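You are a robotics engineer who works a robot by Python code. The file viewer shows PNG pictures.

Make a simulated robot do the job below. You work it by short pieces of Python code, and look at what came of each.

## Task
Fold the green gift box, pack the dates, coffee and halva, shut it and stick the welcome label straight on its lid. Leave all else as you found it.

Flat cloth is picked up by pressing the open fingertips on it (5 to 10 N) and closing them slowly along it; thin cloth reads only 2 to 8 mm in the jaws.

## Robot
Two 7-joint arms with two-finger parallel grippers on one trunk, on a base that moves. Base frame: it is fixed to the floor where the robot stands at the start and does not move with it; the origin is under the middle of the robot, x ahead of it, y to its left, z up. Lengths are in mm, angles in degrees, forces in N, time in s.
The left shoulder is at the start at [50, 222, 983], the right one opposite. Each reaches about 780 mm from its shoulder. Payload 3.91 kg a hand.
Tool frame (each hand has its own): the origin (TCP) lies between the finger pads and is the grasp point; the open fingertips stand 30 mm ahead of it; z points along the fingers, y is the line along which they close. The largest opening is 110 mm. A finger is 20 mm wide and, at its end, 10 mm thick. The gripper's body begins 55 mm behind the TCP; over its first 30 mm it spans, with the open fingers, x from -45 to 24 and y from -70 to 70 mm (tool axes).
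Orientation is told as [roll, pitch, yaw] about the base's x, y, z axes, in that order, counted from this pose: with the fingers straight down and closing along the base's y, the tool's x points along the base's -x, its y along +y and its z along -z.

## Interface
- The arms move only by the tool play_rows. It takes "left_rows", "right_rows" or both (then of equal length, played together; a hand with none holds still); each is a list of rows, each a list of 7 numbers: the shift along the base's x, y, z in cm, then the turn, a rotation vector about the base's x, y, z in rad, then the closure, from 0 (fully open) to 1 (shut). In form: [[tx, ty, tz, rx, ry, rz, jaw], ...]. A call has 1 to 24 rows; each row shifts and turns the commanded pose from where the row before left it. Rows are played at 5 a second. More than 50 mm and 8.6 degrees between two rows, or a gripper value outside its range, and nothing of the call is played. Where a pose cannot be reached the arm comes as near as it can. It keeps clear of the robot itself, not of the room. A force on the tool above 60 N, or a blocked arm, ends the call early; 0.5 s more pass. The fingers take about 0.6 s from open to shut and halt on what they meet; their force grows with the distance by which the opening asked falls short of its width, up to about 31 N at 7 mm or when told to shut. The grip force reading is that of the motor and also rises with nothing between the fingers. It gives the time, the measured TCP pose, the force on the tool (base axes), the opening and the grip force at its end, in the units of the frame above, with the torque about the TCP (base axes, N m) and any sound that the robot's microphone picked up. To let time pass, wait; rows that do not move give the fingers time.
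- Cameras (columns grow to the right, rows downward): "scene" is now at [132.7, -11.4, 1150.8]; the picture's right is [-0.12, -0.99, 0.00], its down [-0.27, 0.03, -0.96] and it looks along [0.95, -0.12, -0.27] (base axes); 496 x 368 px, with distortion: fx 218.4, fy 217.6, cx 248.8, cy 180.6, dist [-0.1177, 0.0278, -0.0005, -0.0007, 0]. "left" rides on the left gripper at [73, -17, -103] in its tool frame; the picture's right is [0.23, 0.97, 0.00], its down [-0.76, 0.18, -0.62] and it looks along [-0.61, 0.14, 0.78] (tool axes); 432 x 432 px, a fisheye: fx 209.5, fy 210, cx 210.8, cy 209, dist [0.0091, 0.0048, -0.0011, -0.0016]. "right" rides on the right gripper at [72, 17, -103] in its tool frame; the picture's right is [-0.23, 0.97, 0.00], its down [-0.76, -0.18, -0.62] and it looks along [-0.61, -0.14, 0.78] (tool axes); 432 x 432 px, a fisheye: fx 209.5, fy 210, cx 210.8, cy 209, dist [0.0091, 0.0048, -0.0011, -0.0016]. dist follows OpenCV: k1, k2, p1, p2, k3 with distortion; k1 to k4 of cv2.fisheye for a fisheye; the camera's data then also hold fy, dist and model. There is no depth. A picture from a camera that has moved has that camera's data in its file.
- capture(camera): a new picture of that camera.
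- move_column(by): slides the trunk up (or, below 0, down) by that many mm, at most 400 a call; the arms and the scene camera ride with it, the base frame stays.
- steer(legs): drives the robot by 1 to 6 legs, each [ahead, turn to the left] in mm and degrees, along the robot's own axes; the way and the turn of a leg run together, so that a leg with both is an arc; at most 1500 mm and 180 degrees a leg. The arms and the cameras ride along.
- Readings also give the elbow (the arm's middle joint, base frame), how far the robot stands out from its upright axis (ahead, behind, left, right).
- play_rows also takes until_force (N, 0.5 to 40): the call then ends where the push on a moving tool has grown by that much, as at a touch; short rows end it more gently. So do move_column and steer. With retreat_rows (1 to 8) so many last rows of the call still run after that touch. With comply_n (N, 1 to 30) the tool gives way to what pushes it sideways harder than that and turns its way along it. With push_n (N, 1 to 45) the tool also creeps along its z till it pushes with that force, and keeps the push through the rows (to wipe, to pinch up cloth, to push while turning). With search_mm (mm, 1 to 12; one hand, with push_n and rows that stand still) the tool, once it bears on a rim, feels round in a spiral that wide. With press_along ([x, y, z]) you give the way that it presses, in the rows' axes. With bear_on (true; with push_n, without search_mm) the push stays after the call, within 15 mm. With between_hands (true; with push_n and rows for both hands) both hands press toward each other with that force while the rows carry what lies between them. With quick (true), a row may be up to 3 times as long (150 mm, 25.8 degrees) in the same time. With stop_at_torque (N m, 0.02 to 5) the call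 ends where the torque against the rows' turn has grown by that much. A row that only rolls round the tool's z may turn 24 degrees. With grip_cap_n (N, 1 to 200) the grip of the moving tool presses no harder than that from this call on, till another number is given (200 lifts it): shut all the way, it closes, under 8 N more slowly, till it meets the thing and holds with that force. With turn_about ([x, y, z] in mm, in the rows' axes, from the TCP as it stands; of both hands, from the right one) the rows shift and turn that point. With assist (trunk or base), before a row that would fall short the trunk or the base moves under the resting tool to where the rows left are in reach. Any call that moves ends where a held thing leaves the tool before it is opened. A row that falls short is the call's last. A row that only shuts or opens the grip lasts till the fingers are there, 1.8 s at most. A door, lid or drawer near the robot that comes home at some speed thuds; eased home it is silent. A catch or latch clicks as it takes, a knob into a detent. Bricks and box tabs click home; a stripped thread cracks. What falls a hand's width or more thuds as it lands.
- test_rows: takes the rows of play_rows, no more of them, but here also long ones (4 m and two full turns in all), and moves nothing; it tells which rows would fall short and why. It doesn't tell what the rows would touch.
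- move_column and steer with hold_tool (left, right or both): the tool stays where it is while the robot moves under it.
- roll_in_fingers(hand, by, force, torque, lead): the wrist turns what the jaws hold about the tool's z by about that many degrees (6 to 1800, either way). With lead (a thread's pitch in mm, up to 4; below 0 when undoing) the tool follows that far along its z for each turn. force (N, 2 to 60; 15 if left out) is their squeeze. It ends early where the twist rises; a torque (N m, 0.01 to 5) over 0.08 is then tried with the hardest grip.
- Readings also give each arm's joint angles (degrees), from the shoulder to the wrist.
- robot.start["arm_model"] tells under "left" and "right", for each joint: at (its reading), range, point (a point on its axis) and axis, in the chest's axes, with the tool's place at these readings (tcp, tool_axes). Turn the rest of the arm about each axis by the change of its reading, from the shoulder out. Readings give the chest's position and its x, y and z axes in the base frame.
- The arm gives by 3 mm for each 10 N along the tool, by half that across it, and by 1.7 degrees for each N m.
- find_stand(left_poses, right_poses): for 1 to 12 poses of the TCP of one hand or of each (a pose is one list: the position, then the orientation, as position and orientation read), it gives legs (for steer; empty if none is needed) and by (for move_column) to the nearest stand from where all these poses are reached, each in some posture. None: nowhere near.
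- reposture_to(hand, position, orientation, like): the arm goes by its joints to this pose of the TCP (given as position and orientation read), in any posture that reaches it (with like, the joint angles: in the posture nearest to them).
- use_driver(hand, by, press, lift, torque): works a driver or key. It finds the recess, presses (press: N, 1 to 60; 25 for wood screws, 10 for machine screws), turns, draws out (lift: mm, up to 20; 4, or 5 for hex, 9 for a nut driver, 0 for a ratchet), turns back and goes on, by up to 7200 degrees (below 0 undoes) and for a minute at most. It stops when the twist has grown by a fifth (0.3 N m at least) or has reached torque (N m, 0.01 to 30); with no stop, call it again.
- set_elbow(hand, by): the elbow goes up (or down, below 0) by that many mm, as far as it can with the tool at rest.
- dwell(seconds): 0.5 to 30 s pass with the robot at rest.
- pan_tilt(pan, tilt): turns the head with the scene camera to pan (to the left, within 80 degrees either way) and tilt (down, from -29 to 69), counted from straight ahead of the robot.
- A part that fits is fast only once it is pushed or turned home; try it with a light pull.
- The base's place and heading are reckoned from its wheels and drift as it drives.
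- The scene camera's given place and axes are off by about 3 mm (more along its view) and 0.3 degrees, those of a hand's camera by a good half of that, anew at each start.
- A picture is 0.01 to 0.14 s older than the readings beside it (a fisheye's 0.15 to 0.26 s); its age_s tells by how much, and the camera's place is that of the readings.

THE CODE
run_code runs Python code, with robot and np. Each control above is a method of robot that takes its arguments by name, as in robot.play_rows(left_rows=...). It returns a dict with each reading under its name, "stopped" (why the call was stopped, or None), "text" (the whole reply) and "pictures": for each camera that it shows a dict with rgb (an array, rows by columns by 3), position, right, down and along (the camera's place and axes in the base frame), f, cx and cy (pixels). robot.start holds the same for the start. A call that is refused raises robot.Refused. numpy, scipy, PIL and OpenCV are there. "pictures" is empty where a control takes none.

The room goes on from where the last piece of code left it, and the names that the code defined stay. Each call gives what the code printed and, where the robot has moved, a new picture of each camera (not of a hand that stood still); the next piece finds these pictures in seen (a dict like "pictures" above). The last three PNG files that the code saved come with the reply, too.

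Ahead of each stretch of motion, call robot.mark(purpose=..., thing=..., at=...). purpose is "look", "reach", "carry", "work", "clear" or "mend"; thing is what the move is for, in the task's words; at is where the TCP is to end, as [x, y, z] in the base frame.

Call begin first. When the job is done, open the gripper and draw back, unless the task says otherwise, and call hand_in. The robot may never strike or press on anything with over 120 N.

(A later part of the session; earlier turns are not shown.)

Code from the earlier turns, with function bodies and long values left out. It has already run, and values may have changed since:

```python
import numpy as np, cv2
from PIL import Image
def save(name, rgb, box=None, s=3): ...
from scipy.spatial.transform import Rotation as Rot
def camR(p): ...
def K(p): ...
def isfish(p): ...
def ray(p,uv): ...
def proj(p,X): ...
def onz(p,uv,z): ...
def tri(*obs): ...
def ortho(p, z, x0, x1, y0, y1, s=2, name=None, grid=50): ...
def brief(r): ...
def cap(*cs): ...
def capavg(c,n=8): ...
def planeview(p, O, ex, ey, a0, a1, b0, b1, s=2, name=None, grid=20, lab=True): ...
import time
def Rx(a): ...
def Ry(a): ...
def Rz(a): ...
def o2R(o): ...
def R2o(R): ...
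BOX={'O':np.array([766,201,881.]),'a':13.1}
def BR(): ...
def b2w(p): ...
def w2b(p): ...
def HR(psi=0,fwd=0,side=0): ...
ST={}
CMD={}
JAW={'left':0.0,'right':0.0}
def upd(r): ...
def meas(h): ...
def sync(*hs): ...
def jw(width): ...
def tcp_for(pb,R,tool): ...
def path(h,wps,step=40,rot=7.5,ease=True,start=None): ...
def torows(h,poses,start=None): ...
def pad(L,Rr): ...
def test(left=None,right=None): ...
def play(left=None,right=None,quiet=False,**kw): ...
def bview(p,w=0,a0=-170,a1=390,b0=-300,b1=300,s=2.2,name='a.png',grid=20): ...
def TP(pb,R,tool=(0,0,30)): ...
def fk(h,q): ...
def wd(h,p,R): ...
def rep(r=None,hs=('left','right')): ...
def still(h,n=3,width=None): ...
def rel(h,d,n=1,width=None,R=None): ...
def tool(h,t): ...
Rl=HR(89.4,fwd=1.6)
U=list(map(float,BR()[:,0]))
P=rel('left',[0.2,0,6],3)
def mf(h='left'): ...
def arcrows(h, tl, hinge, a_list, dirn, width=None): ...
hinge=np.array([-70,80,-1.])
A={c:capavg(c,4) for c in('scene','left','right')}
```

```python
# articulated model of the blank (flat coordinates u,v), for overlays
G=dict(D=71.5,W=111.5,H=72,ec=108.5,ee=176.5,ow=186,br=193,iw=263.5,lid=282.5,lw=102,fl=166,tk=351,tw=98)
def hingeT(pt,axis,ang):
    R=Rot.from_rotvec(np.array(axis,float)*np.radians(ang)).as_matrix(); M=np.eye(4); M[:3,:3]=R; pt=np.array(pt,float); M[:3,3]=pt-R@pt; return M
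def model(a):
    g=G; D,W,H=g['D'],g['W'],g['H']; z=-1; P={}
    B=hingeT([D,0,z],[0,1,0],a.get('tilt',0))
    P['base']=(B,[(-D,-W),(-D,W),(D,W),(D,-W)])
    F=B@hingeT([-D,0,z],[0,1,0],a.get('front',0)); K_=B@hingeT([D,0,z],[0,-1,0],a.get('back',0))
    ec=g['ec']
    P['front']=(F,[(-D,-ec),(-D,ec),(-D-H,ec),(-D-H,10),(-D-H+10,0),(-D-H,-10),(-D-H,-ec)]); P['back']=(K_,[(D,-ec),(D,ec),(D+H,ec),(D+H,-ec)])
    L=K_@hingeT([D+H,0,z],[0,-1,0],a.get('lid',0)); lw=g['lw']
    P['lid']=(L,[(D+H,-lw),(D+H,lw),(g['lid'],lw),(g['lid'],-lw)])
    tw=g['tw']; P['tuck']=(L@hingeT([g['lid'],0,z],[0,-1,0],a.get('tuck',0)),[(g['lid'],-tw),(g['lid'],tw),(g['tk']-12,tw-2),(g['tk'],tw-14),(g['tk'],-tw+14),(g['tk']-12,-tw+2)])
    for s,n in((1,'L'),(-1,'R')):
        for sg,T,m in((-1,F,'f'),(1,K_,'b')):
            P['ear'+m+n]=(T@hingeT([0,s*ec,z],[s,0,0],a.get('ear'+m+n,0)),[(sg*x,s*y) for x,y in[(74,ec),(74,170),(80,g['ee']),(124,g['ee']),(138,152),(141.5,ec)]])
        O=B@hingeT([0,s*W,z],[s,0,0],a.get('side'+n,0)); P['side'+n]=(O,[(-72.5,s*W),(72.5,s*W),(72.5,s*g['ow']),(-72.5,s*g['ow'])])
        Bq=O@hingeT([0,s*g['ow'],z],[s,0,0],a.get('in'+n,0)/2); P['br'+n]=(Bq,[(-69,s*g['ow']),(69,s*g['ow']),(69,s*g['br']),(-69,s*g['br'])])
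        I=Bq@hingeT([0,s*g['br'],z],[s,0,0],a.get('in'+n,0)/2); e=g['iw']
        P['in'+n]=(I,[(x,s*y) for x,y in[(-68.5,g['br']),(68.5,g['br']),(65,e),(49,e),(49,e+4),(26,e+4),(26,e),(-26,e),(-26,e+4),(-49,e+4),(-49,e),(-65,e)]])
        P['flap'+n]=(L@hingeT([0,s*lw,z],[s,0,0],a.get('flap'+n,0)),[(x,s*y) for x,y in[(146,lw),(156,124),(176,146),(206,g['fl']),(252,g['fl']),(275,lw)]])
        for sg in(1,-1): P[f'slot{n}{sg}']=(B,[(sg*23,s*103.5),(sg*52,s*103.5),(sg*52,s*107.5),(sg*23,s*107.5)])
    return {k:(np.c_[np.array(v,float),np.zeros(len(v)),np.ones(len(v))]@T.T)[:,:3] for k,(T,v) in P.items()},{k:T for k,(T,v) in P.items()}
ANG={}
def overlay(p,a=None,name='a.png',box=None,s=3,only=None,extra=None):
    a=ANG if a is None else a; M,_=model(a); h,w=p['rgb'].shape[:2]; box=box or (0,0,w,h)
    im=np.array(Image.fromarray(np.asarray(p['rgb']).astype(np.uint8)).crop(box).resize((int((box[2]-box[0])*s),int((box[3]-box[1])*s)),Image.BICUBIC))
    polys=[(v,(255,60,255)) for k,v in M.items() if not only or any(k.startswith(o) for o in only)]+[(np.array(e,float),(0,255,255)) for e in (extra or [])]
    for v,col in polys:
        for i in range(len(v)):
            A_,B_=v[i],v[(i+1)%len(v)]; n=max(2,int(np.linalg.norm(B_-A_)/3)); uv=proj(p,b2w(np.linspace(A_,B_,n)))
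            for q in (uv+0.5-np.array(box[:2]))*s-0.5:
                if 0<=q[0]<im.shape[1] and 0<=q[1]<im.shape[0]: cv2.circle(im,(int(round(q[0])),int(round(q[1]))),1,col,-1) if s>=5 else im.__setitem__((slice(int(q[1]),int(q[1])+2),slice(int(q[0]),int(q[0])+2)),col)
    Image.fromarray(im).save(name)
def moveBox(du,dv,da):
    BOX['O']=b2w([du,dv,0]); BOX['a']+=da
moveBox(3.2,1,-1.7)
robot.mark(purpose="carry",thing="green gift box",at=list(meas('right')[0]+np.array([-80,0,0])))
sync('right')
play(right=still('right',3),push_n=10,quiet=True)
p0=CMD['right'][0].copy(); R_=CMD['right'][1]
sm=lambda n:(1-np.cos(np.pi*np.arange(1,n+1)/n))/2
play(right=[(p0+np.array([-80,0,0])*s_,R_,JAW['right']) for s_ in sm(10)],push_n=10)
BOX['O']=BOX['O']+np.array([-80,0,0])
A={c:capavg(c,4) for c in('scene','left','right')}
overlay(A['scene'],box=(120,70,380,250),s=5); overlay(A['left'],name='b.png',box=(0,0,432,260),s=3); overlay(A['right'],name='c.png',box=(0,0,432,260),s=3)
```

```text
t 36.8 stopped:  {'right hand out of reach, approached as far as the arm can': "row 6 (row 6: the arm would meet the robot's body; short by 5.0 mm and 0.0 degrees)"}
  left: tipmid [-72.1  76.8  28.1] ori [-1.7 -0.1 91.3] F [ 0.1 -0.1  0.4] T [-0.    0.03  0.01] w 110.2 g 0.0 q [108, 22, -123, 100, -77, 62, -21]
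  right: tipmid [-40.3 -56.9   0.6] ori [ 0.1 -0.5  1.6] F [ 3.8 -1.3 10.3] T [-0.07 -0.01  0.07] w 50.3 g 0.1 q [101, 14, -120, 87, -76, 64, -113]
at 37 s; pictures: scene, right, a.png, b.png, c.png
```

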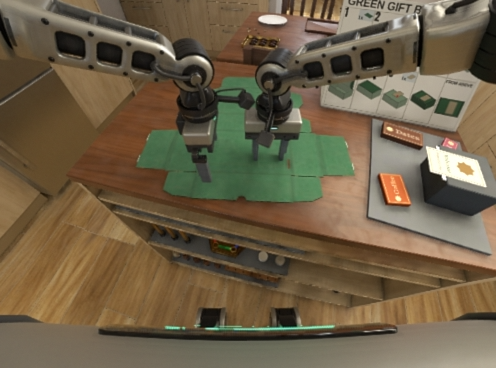

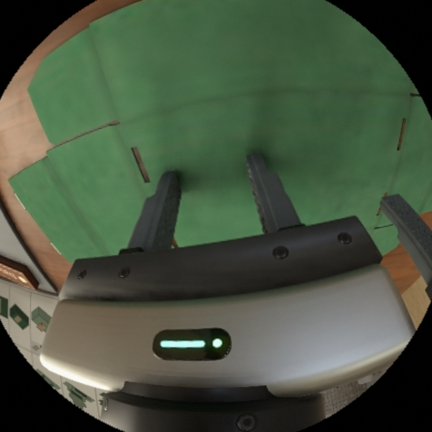

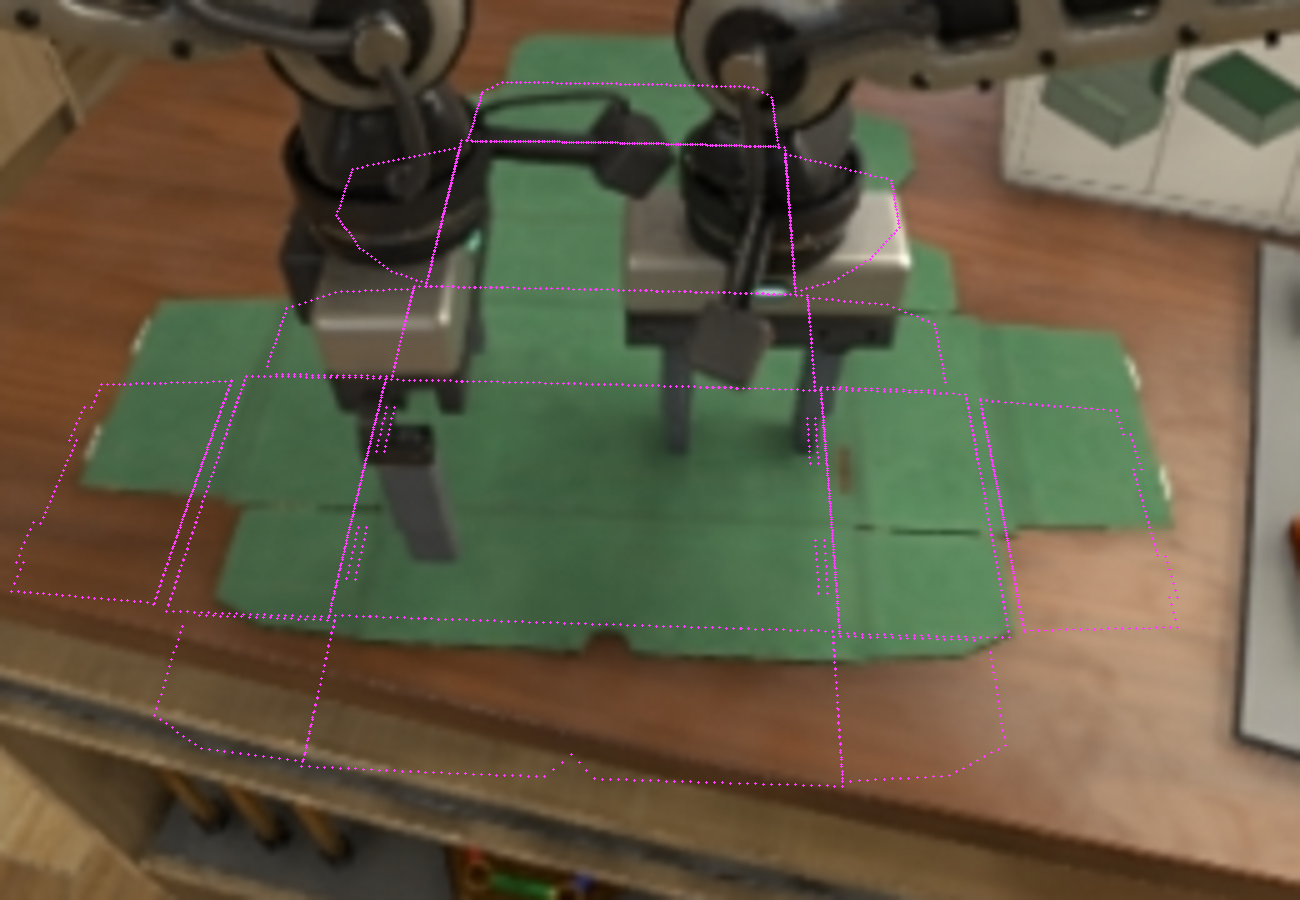

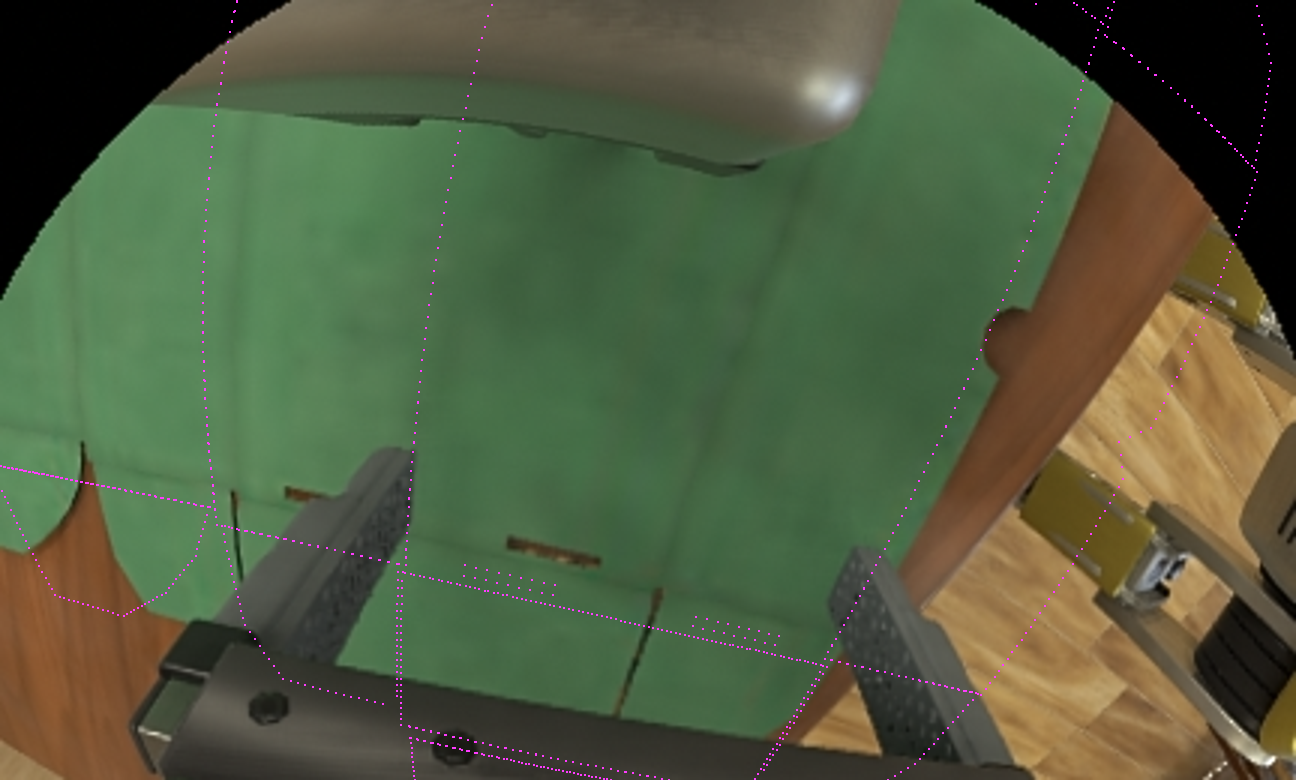

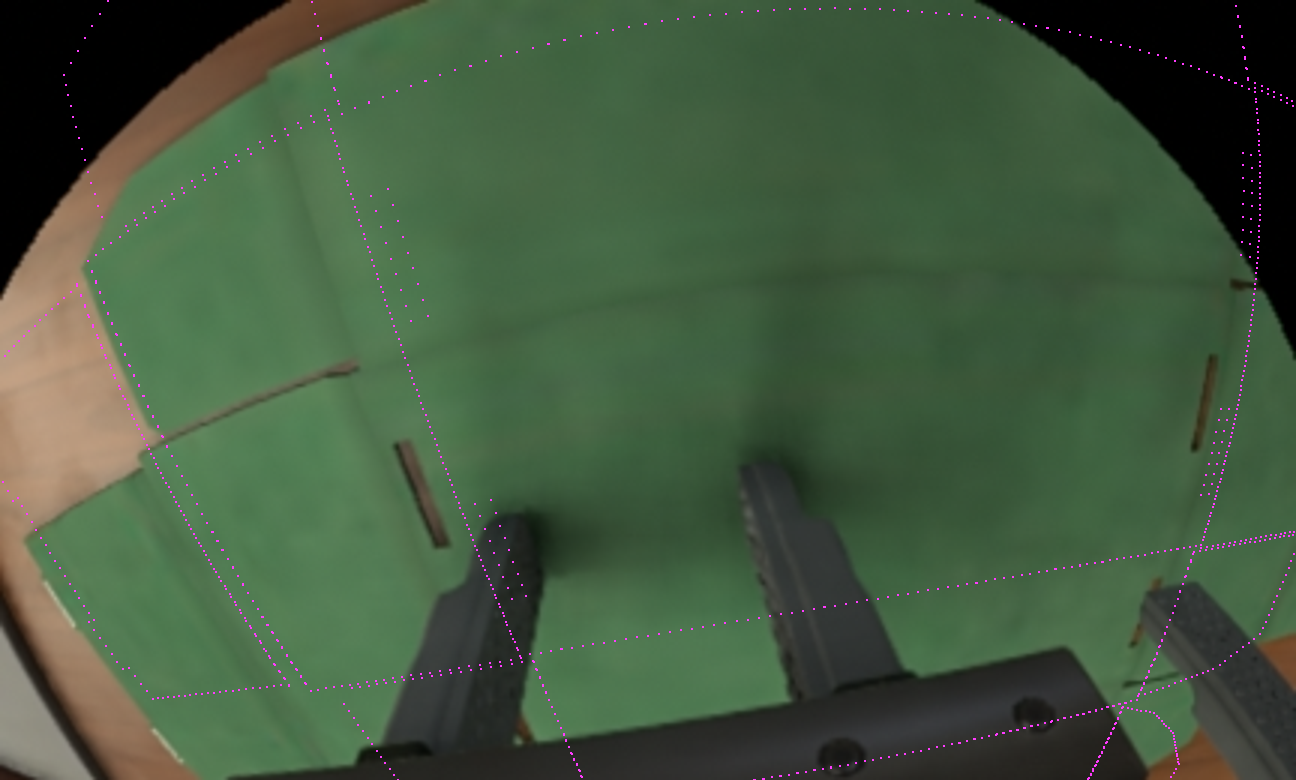

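```python
from scipy.optimize import minimize, least_squares
def greenness(p):
    im=np.asarray(p['rgb'],float); r,g,b=im[...,0],im[...,1],im[...,2]
    s=(g-r)/(g+r+20); s=np.clip(s/0.2,-1,1); s[np.abs(s)<0.25]*=0.3
    return s
def sil(p,a,ss=4):
    M,_=model(a); h,w=p['rgb'].shape[:2]; im=np.zeros((h*ss,w*ss),np.uint8)
    for col,keys in((255,[k for k in M if not k.startswith('slot')]),):
        for k in keys:
            v=M[k]; pts=np.vstack([np.linspace(v[i],v[(i+1)%len(v)],6,endpoint=False) for i in range(len(v))])
            uv=proj(p,b2w(pts)); 
            if (uv<-5000).any(): continue
            cv2.fillPoly(im,[np.round(((uv+0.5)*ss-0.5)*16).astype(np.int32)],col,shift=4)
    return cv2.resize(im,(w,h),interpolation=cv2.INTER_AREA)/255.
def fit(ps,names=(),pose=True,a=None,x0=None,apply=True):
    a=dict(ANG if a is None else a); gs=[greenness(p) for p in ps]; O0,a0=BOX['O'].copy(),BOX['a']; n=3 if pose else 0
    def setx(x):
        BOX['O'],BOX['a']=O0.copy(),a0
        if pose: moveBox(x[0],x[1],x[2]*0.3)
        b=dict(a); b.update({k:a.get(k,0)+x[n+i] for i,k in enumerate(names)}); return b
    def f(x):
        b=setx(x); return -sum((sil(p,b)*g).sum() for p,g in zip(ps,gs))
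    N=n+len(names); x=np.zeros(N) if x0 is None else np.array(x0,float)
    for st in(6,1.5):
        x=minimize(f,x,method='Nelder-Mead',options=dict(initial_simplex=np.vstack([x,x+st*np.eye(N)]),xatol=0.1,fatol=0.05,maxfev=250)).x
    b=setx(x); print('fit',np.round(x[:n]*np.array([1,1,.3])[:n],2),{k:round(b[k],1) for k in names},'BOX',np.round(BOX['O'],1),round(BOX['a'],2))
    if apply: ANG.update(b)
    else: BOX['O'],BOX['a']=O0,a0
    return b
BOX['O']=BOX['O']+np.array([60,0,0])
t0=time.time(); fit([A['scene']]); print(time.time()-t0)
overlay(A['scene'],box=(120,70,380,250),s=5); overlay(A['right'],name='c.png',box=(0,0,432,260),s=3)
rep()
```

```text
fit [-0.66 -1.2  -0.8 ] {} BOX [748.5 201.4 883. ] 10.6
1.5989718437194824
  left: tipmid [-52.8  73.3  28.1] ori [-1.7 -0.1 92.1] F [ 0.1 -0.1  0.4] T [-0.    0.03  0.01] w 110.2 g 0.0 q [108, 22, -123, 100, -77, 62, -21]
  right: tipmid [-19.2 -60.    0.6] ori [ 0.1 -0.5  2.4] F [ 3.8 -1.2 10.3] T [-0.07 -0.01  0.07] w 50.3 g 0.1 q [101, 14, -120, 87, -76, 64, -113]
at 37 s; pictures: a.png, c.png
```

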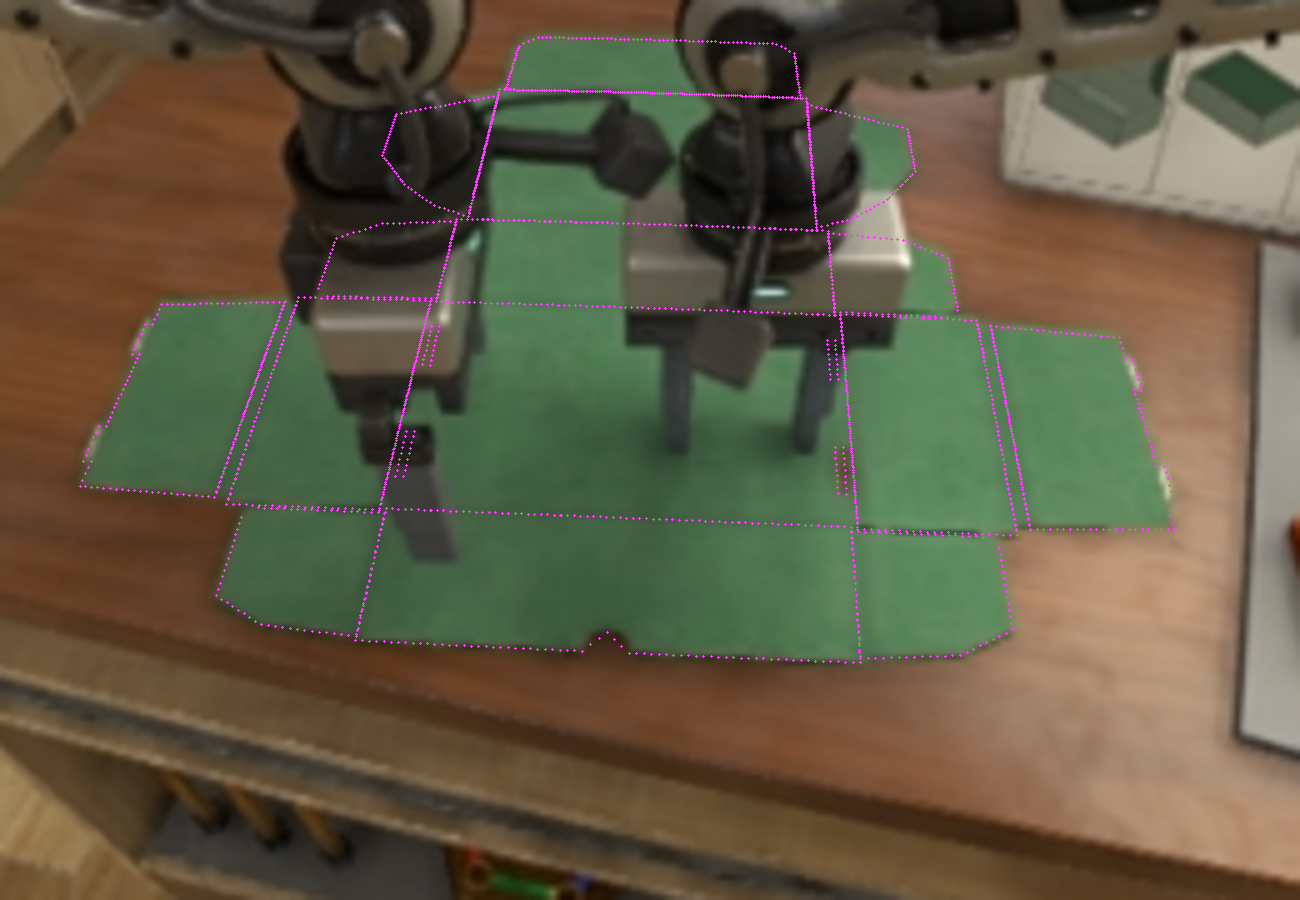

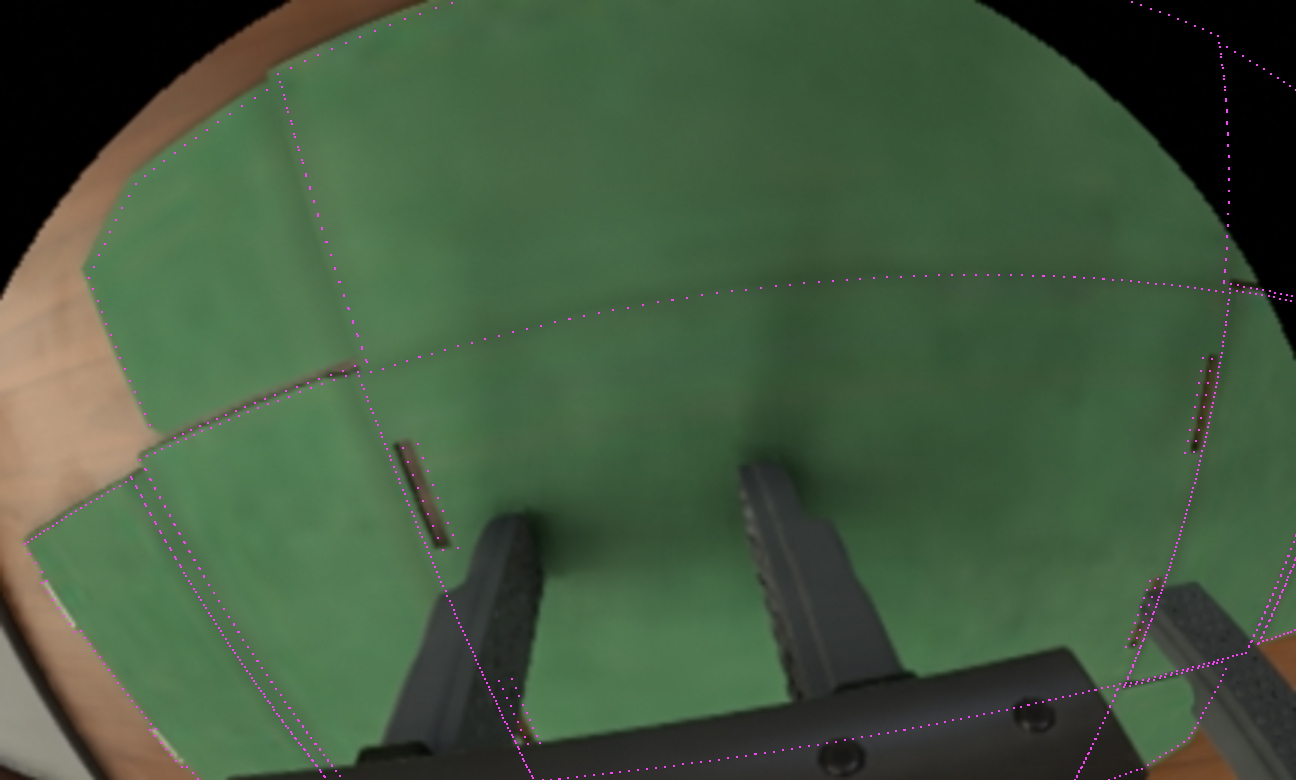

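```python
sync()
Rv=HR(0)
PL=path('left',[(TP([0,150,35],HR(55)),HR(55),50,5),(TP([75,222,20],HR(10)),HR(10),0,6),(TP([83,228,6],HR(3)),HR(3),0,2)])
PR=path('right',[(TP([-10,-75,22],Rv),Rv,40,3),(TP([75,-222,20],Rv),Rv,0,8),(TP([83,-228,6],Rv),Rv,0,2)])
t=test(PL,PR)
if 'short' not in t['text']:
    robot.mark(purpose="reach",thing="green gift box",at=list(TP([83,228,-2],Rv)))
    play(PL,PR,quiet=True)
    play(path('left',[(TP([83,228,-5],HR(3)),None,0,6)]),path('right',[(TP([83,-228,-5],Rv),None,0,6)]),until_force=2.5)
```

```text
every row is in reach
t 41.6 stopped: stopped in row 3 (right hand): the force on the tool changed by as much as was asked; the commanded pose now l 
  left: tipmid [ 82.2 227.6   4.8] ori [0.2 0.  2.6] F [-0.1  0.4 -0.5] T [-0.01  0.01  0.01] w 0.0 g 24.3 q [94, 27, -114, 56, -74, 73, -154]
  right: tipmid [  78.4 -226.7   -0.3] ori [-0.3  0.6  0.1] F [-0.3  0.3  0.9] T [-0.01  0.02  0.  ] w 0.0 g 21.2 q [98, 29, -120, 66, -72, 70, -145]
at 42 s; pictures: scene, right, left
```

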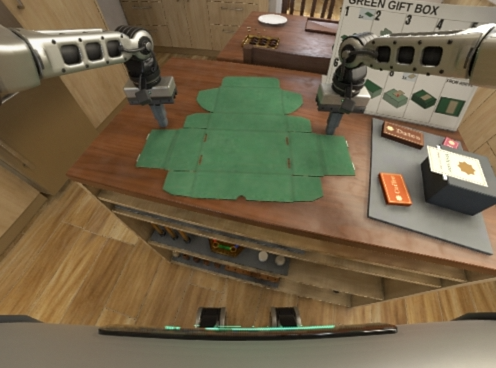

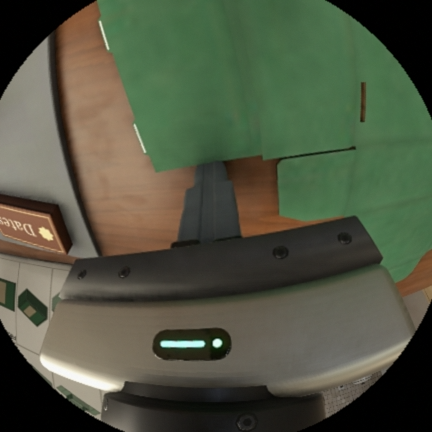

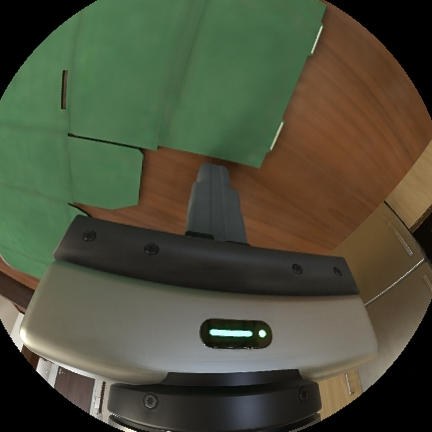

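```python
A={c:capavg(c,4) for c in('scene','left','right')}
overlay(A['right'],name='a.png',box=(140,120,300,220),s=7,extra=[[tool('right',(10,10,30)),tool('right',(10,-10,30)),tool('right',(-10,-10,30)),tool('right',(-10,10,30))]])
overlay(A['left'],name='b.png',box=(140,120,300,220),s=7,extra=[[tool('left',(10,10,30)),tool('left',(10,-10,30)),tool('left',(-10,-10,30)),tool('left',(-10,10,30))]])
```

```text
at 42 s; pictures: a.png, b.png
```

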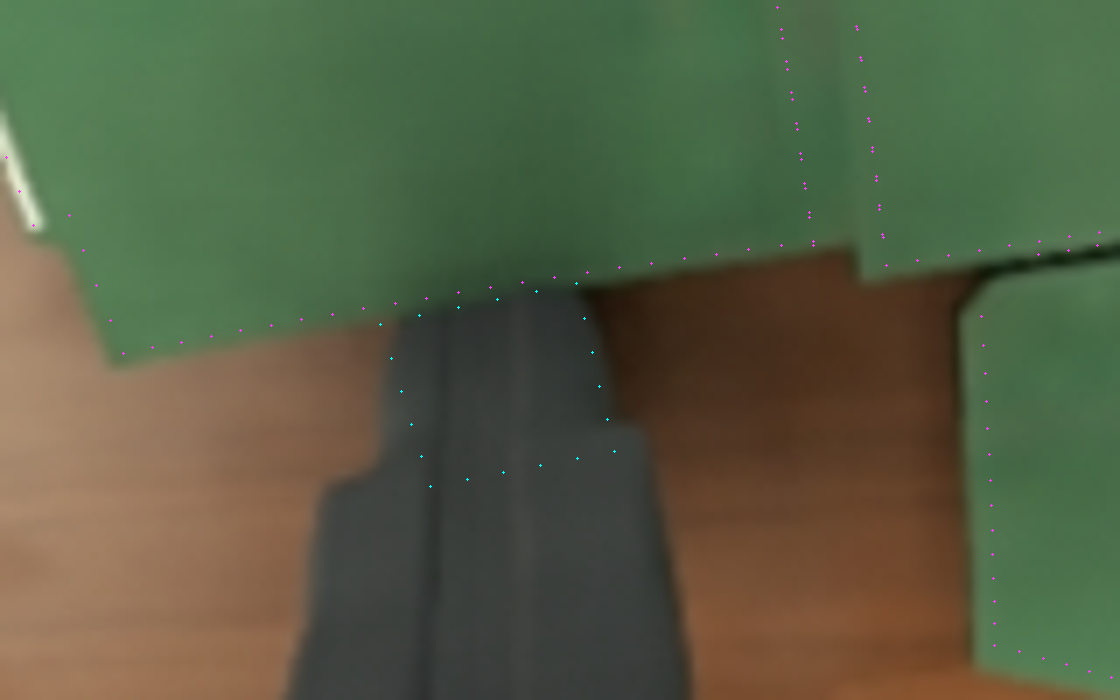

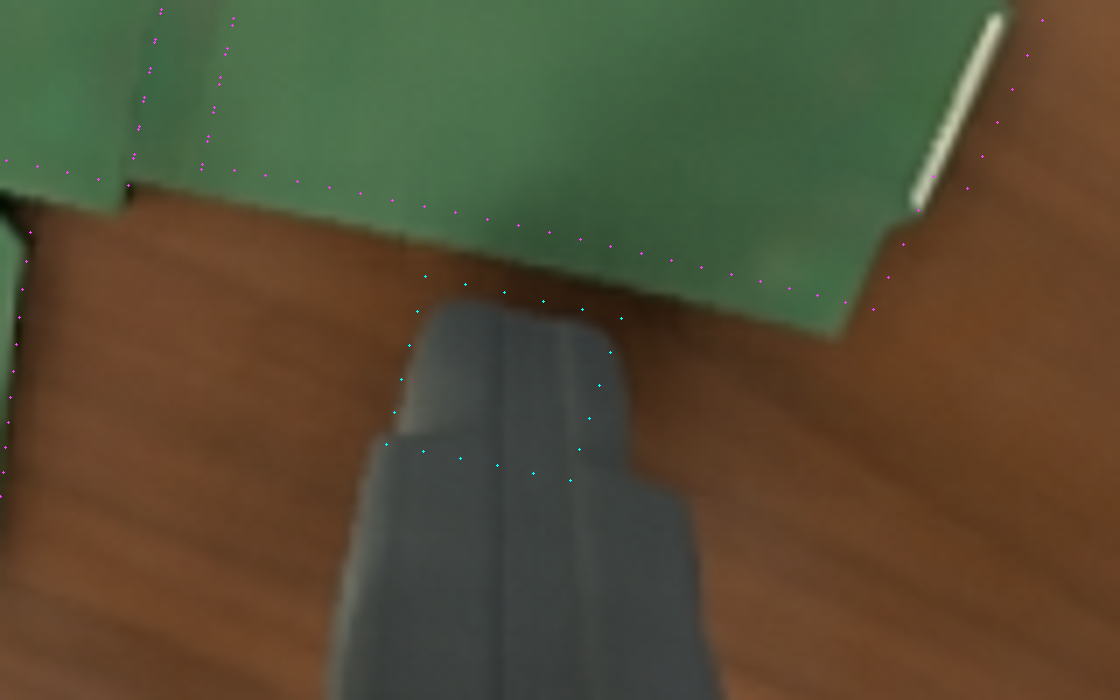

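```python
sync()
robot.mark(purpose="reach",thing="green gift box",at=list(TP([81,228,-2],Rv)))
play(rel('left',[0,0,-5],2),rel('right',[3.5,0,0.3],2),quiet=True)
play(rel('left',[0,0,-4],4),rel('right',[0,0,-4],4),until_force=2.5)
```

```text
t 43.5 stopped:  
  left: tipmid [ 82.9 228.   -3.3] ori [ 0.2 -0.1  2.6] F [-0.5 -0.1  1.9] T [-0.03  0.02 -0.01] w 0.0 g 24.0 q [93, 26, -114, 56, -75, 72, -154]
  right: tipmid [  82.5 -227.7   -1.9] ori [-0.2  0.5  0.1] F [ 0.2 -0.7  1.9] T [ 0.01 -0.    0.01] w 0.0 g 21.3 q [97, 28, -120, 65, -72, 70, -145]
at 43 s; pictures: scene, right, left
```

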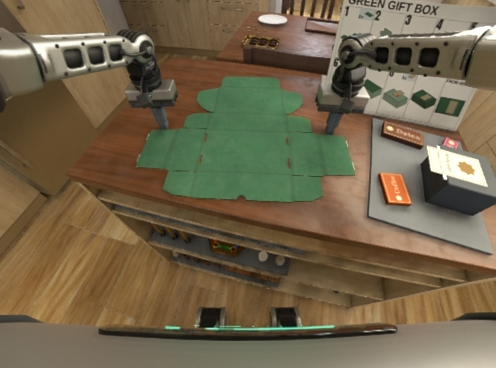

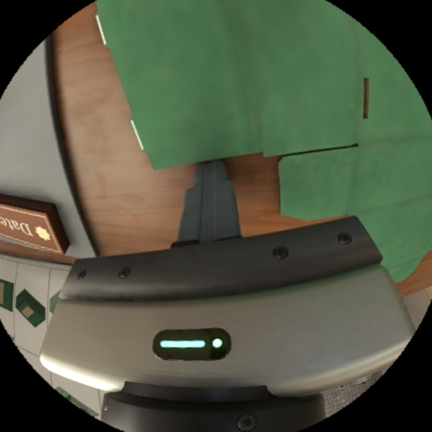

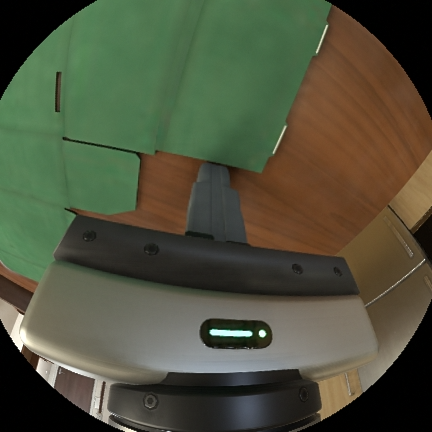

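```python
Onew=np.array([686,201,883.]); anew=13.3
def inbox(pb,O,a): return O+Rz(a)@np.array(pb,float)
P={}
for h,s in(('left',1),('right',-1)):
    p0,R_=CMD[h]; e=inbox([78.5,228*s,0],Onew,anew); e[2]=p0[2]
    P[h]=[(p0+(e-p0)*x,Rz((anew-BOX['a'])*x*(0 if h=='left' else 1))@R_,1.0) for x in sm(9)]
robot.mark(purpose="carry",thing="green gift box",at=list(P['right'][-1][0]))
play(P['left'],P['right'])
BOX['O'],BOX['a']=Onew.copy(),anew
A={c:capavg(c,3) for c in('scene','left','right')}
fit([A['scene']]); overlay(A['scene'],box=(120,70,380,250),s=4)
```

```text
t 45.6 stopped:  
  left: tipmid [  8.  243.3  -2.1] ori [ 0.1 -0.3  3. ] F [ 3.7 -0.6  3. ] T [ 0.   -0.05  0.04] w 0.0 g 23.9 q [98, 42, -117, 84, -81, 69, -141]
  right: tipmid [  27.6 -215.2   -2.3] ori [-0.3  0.4  2.5] F [ 2.3 -1.2  2.6] T [ 0.04 -0.17 -0.04] w 0.0 g 21.1 q [101, 34, -122, 84, -78, 66, -135]
fit [-0.52 -4.65 -0.04] {} BOX [686.6 196.4 883. ] 13.26
at 46 s; pictures: scene, right, left, a.png
```

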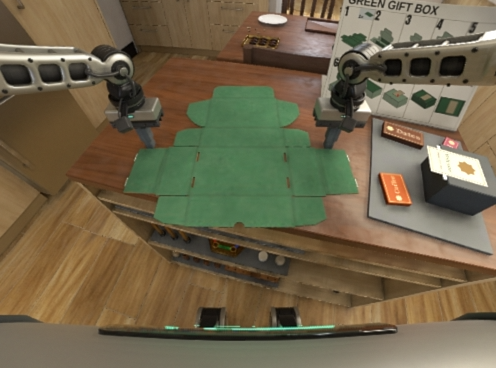

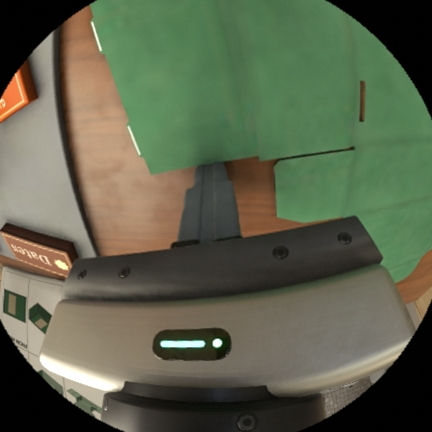

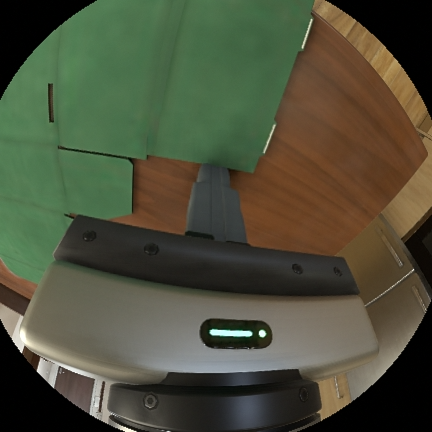

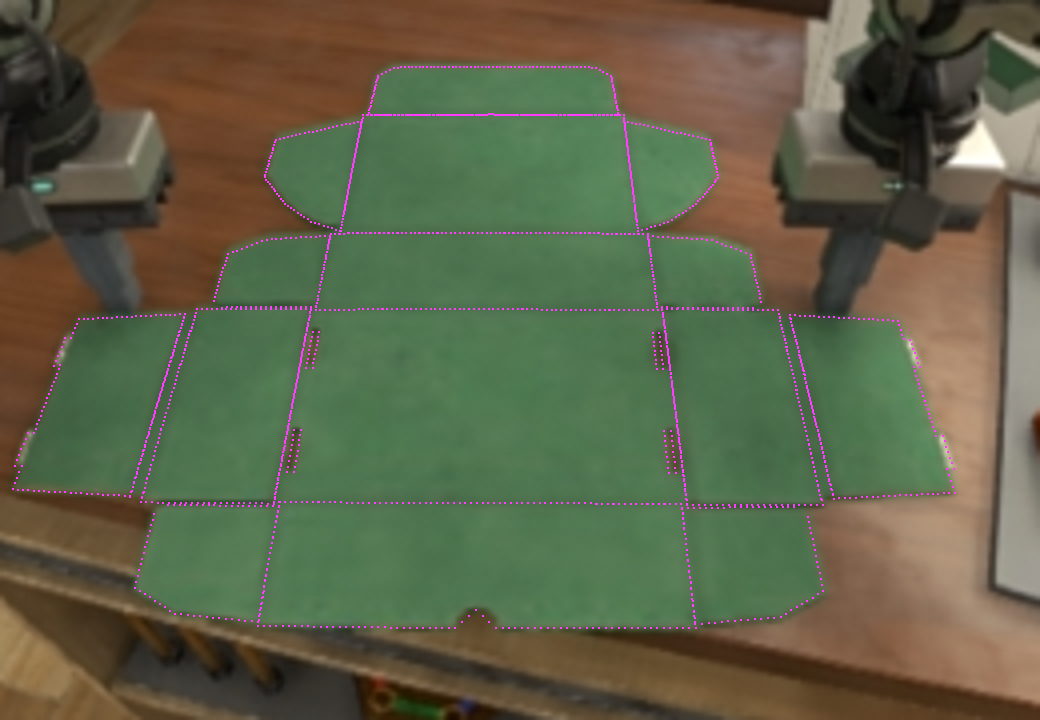

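```python
Rr=HR(0); Rl=HR(0,fwd=25); CT=(-10,0,8)
PR=path('right',[(TP([85,-205,18],Rr),Rr,10,2),(TP([98,-110,22],Rr),Rr,45,4),(TP([100,-55,8],Rr),Rr,60,4)])
PL=path('left',[(TP([75,225,25],Rr),Rr,0,2),(TP([-110,110,45],HR(0,fwd=15)),HR(0,fwd=15),0,6),(TP([-157,66,35],Rl,CT),Rl,0,3),(TP([-158,62,-2],Rl,CT),Rl,0,3)])
PR=PR+[PR[-1]]*4
t=test(PL,PR)
if 'short' not in t['text']:
    robot.mark(purpose="reach",thing="green gift box",at=list(PL[-1][0]))
    play(PL,PR); sync()
```

```text
left hand would fall short: row 9, 10, 11 (row 9: joint 4 at its end (1 is at the shoulder); short by 5.0 mm and 1.0 degrees; another posture of the arm reaches the last pose; with assist the robot looks for a place from which the rows are in reach)
at 46 s; pictures: scene
```

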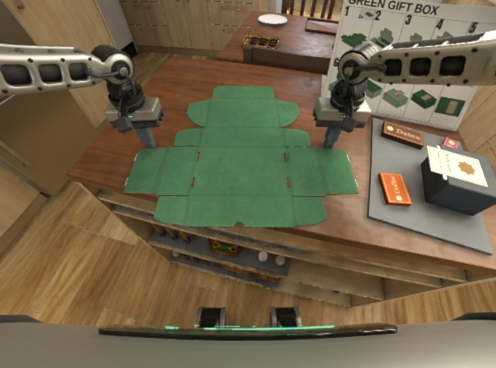

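```python
Rl=HR(0,fwd=23)
PL=path('left',[(TP([75,225,25],Rr),Rr,0,2),(TP([-110,95,35],HR(0,fwd=10)),HR(0,fwd=10),0,7),(TP([-157,55,30],HR(0,fwd=18),CT),HR(0,fwd=18),0,3),(TP([-158,52,-2],Rl,CT),Rl,0,3)])
print([round(wd('left',p,R)) for p,R,j in PL])
t=test(PL,PR)
if 'short' not in t['text']:
    robot.mark(purpose="reach",thing="green gift box",at=list(PL[-1][0]))
    play(PL,PR); sync()
```

```text
[459, 455, 423, 391, 360, 331, 304, 278, 256, 241, 230, 223, 225, 228, 231]
every row is in reach
t 49.1 stopped:  
  left: tipmid [-157.7   51.9  -25.2] ori [ -0.2 -23.1   0.3] F [-0.6 -0.1  0. ] T [ 0.01 -0.01  0.  ] w 0.0 g 24.1 q [94, 14, -125, 142, -133, 82, -43]
  right: tipmid [100.1 -55.9   7.5] ori [ 0.2  0.  -0.1] F [ 0.3 -0.6  0.1] T [-0.01  0.    0.  ] w 59.7 g 0.1 q [97, 8, -116, 66, -72, 70, -126]
at 49 s; pictures: scene, right, left
```

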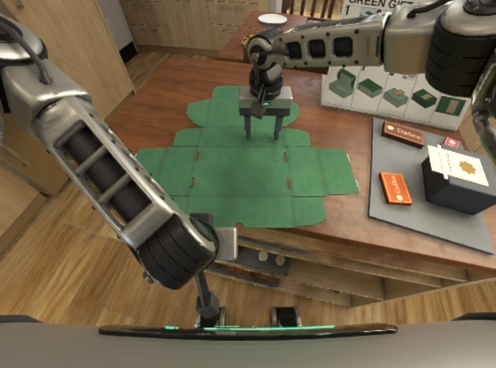

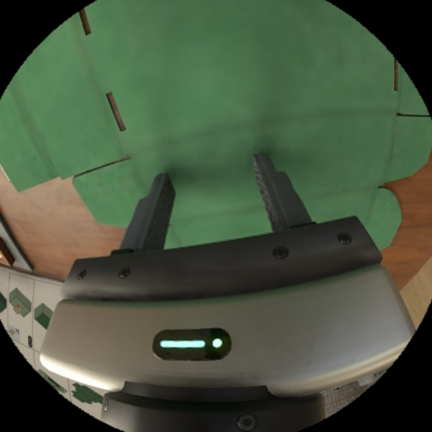

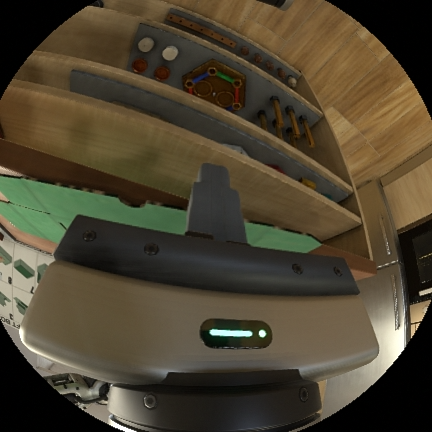

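```python
robot.mark(purpose="work",thing="green gift box",at=list(TP([100,-55,0],Rr)))
play(right=rel('right',[0,0,-12],5),until_force=4,quiet=True)
play(right=still('right',4),push_n=22,bear_on=True,quiet=True)
play(left=rel('left',[20,0,0],6),until_force=2)
print(tool('left',CT))
Rl=CMD['left'][1]; c0=tool('left',CT)
def arc_about(c0,hinge_u,angs,R,tl,out=0.0,width=0):
    r=hinge_u-c0[0]; res=[]
    for i,a in enumerate(angs):
        rr=r+out*min(1,a/15); res.append((TP([hinge_u-rr*np.cos(np.radians(a)),c0[1],c0[2]+rr*np.sin(np.radians(a))],R,tl),R,jw(width)))
    return res
P=arc_about(c0,71.5,[2,5,9,13,17,21,25,29,33,37,41,45,49,53,56],Rl,CT,out=0.7)
test(P)
```

```text
t 53.5 stopped: stopped in row 6 (left hand): the force on the tool changed by as much as was asked; the commanded pose now li {'right_still pressing with': 22}
  left: tipmid [-145.4   52.5  -25.3] ori [ -0.2 -23.1   0.2] F [0.1 0.4 0.1] T [0.01 0.03 0.  ] w 0.0 g 24.6 q [95, 16, -125, 140, -132, 80, -46]
  right: tipmid [ 1.004e+02 -5.570e+01 -1.000e-01] ori [ 0.1 -0.3 -0.3] F [-3.1 -2.1 22. ] T [-0.14  0.14  0.02] w 59.5 g 0.0 q [96, 7, -116, 65, -73, 70, -127]
[-144.85378292   52.62340581   -1.13515598]
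every row is in reach
at 53 s; pictures: scene, right, left
```

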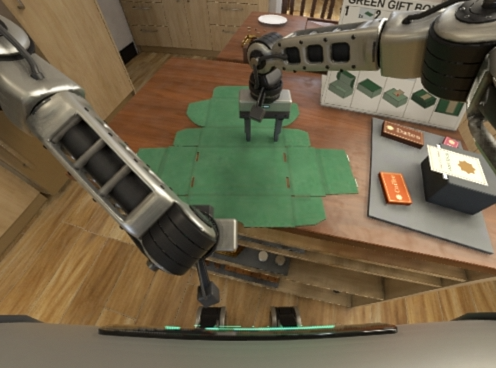

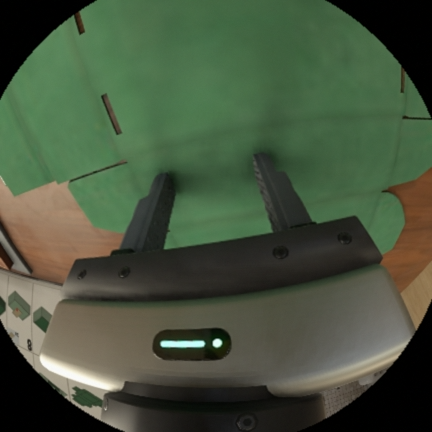

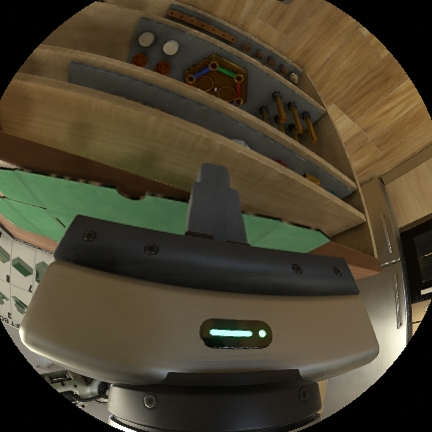

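```python
P=arc_about(c0,71.5,[2,5,9,13,17,21,25,29,33,37,41,45,49,53,56],Rl,CT,out=-0.5)
robot.mark(purpose="work",thing="green gift box",at=list(P[-1][0]))
r=play(P[:7]+[P[6]]*2)
print(tool('left',CT),mf())
A={c:capavg(c,2) for c in('scene','left','right')}
overlay(A['scene'],dict(tilt=22,back=22,front=7),box=(100,70,380,280),s=4)
```

```text
t 55.4 stopped:  {'left_mean force': [-4.12, -0.13, -0.15], 'right_mean force': [-0.63, -2.77, 21.93], 'right_still pressing with': 22}
  left: tipmid [-125.6   51.1   66.6] ori [ -0.2 -22.8   0.1] F [-3.4  1.1 -0.3] T [0.01 0.03 0.02] w 0.0 g 24.4 q [109, 23, -111, 143, -110, 79, -58]
  right: tipmid [ 99.8 -54.1  -0.7] ori [ 0.2 -0.3 -0.5] F [-1.6 -2.1 21.1] T [-0.14  0.1  -0.09] w 59.5 g 0.0 q [96, 7, -116, 64, -73, 70, -126]
[-124.86579391   51.17525843   90.80029558] [-4.03998706  0.81841588 -0.15      ]
at 55 s; pictures: scene, left, a.png
```

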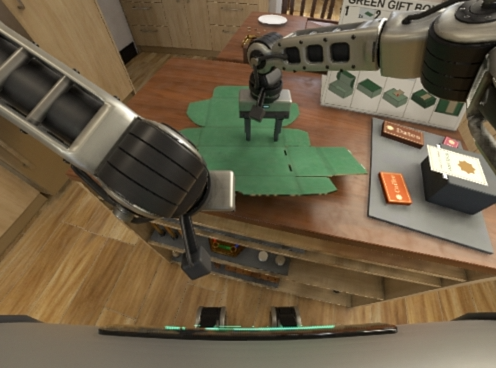

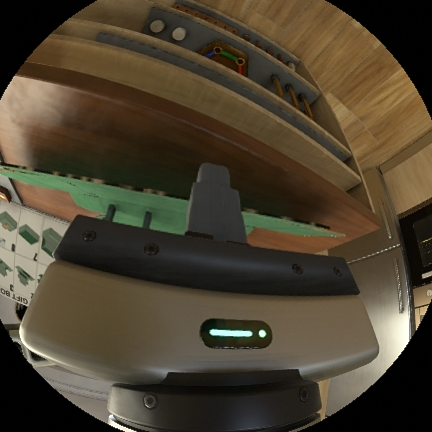

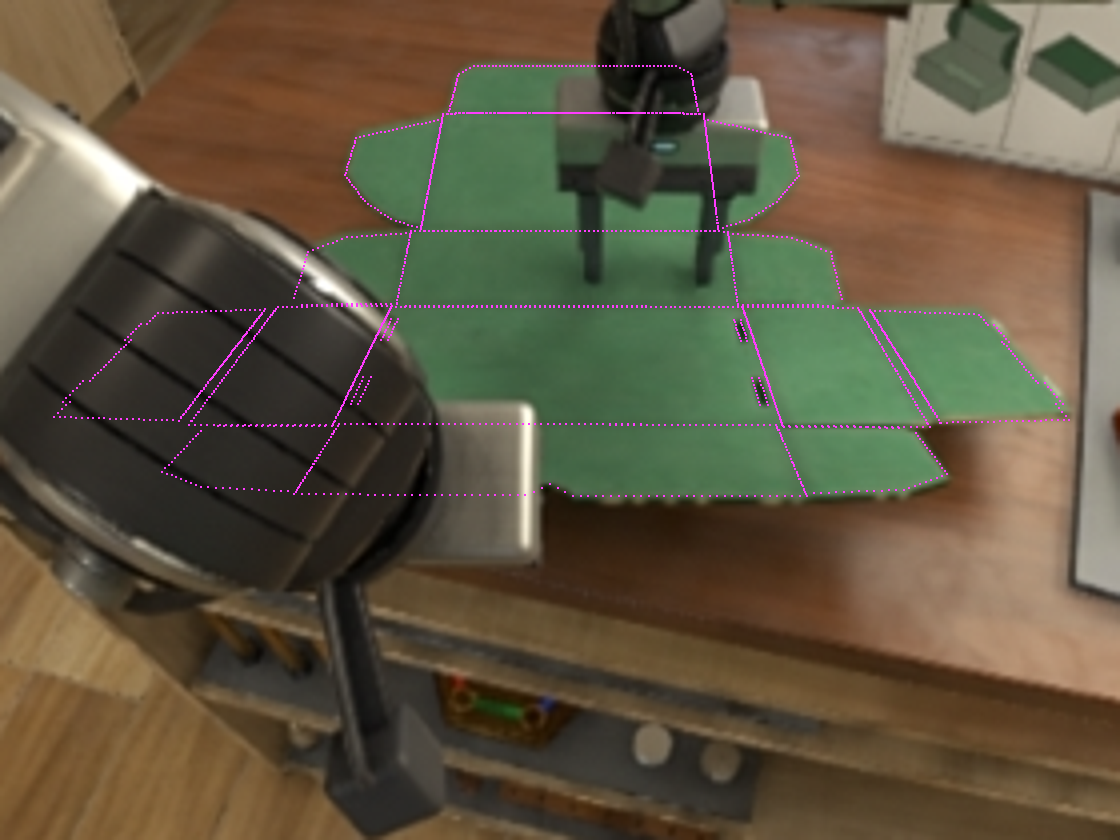

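```python
r=play(P[7:]+[P[-1]]*2)
print(tool('left',CT),mf())
A={c:capavg(c,2) for c in('scene','left','right')}
overlay(A['scene'],dict(tilt=53,back=53,front=7),box=(100,50,400,260),s=4)
```

```text
t 58.1 stopped:  {'left_mean force': [-1.05, 0.0, -0.2], 'right_mean force': [-0.62, -1.83, 21.38], 'right_still pressing with': 22}
  left: tipmid [-49.   51.6 154.4] ori [ -0.2 -23.1   0.4] F [-1.6 -0.  -0.2] T [-0.02  0.    0.  ] w 0.0 g 24.0 q [118, 30, -102, 128, -93, 79, -82]
  right: tipmid [100.2 -54.1  -0.6] ori [ 0.  -0.2 -0.7] F [-0.7 -1.1 20.4] T [-0.14  0.11 -0.16] w 59.5 g 0.0 q [96, 7, -116, 64, -73, 70, -126]
[-48.40005619  51.71884478 178.56484402] [-1.02200951  0.24082474 -0.2       ]
at 58 s; pictures: scene, left, a.png
```

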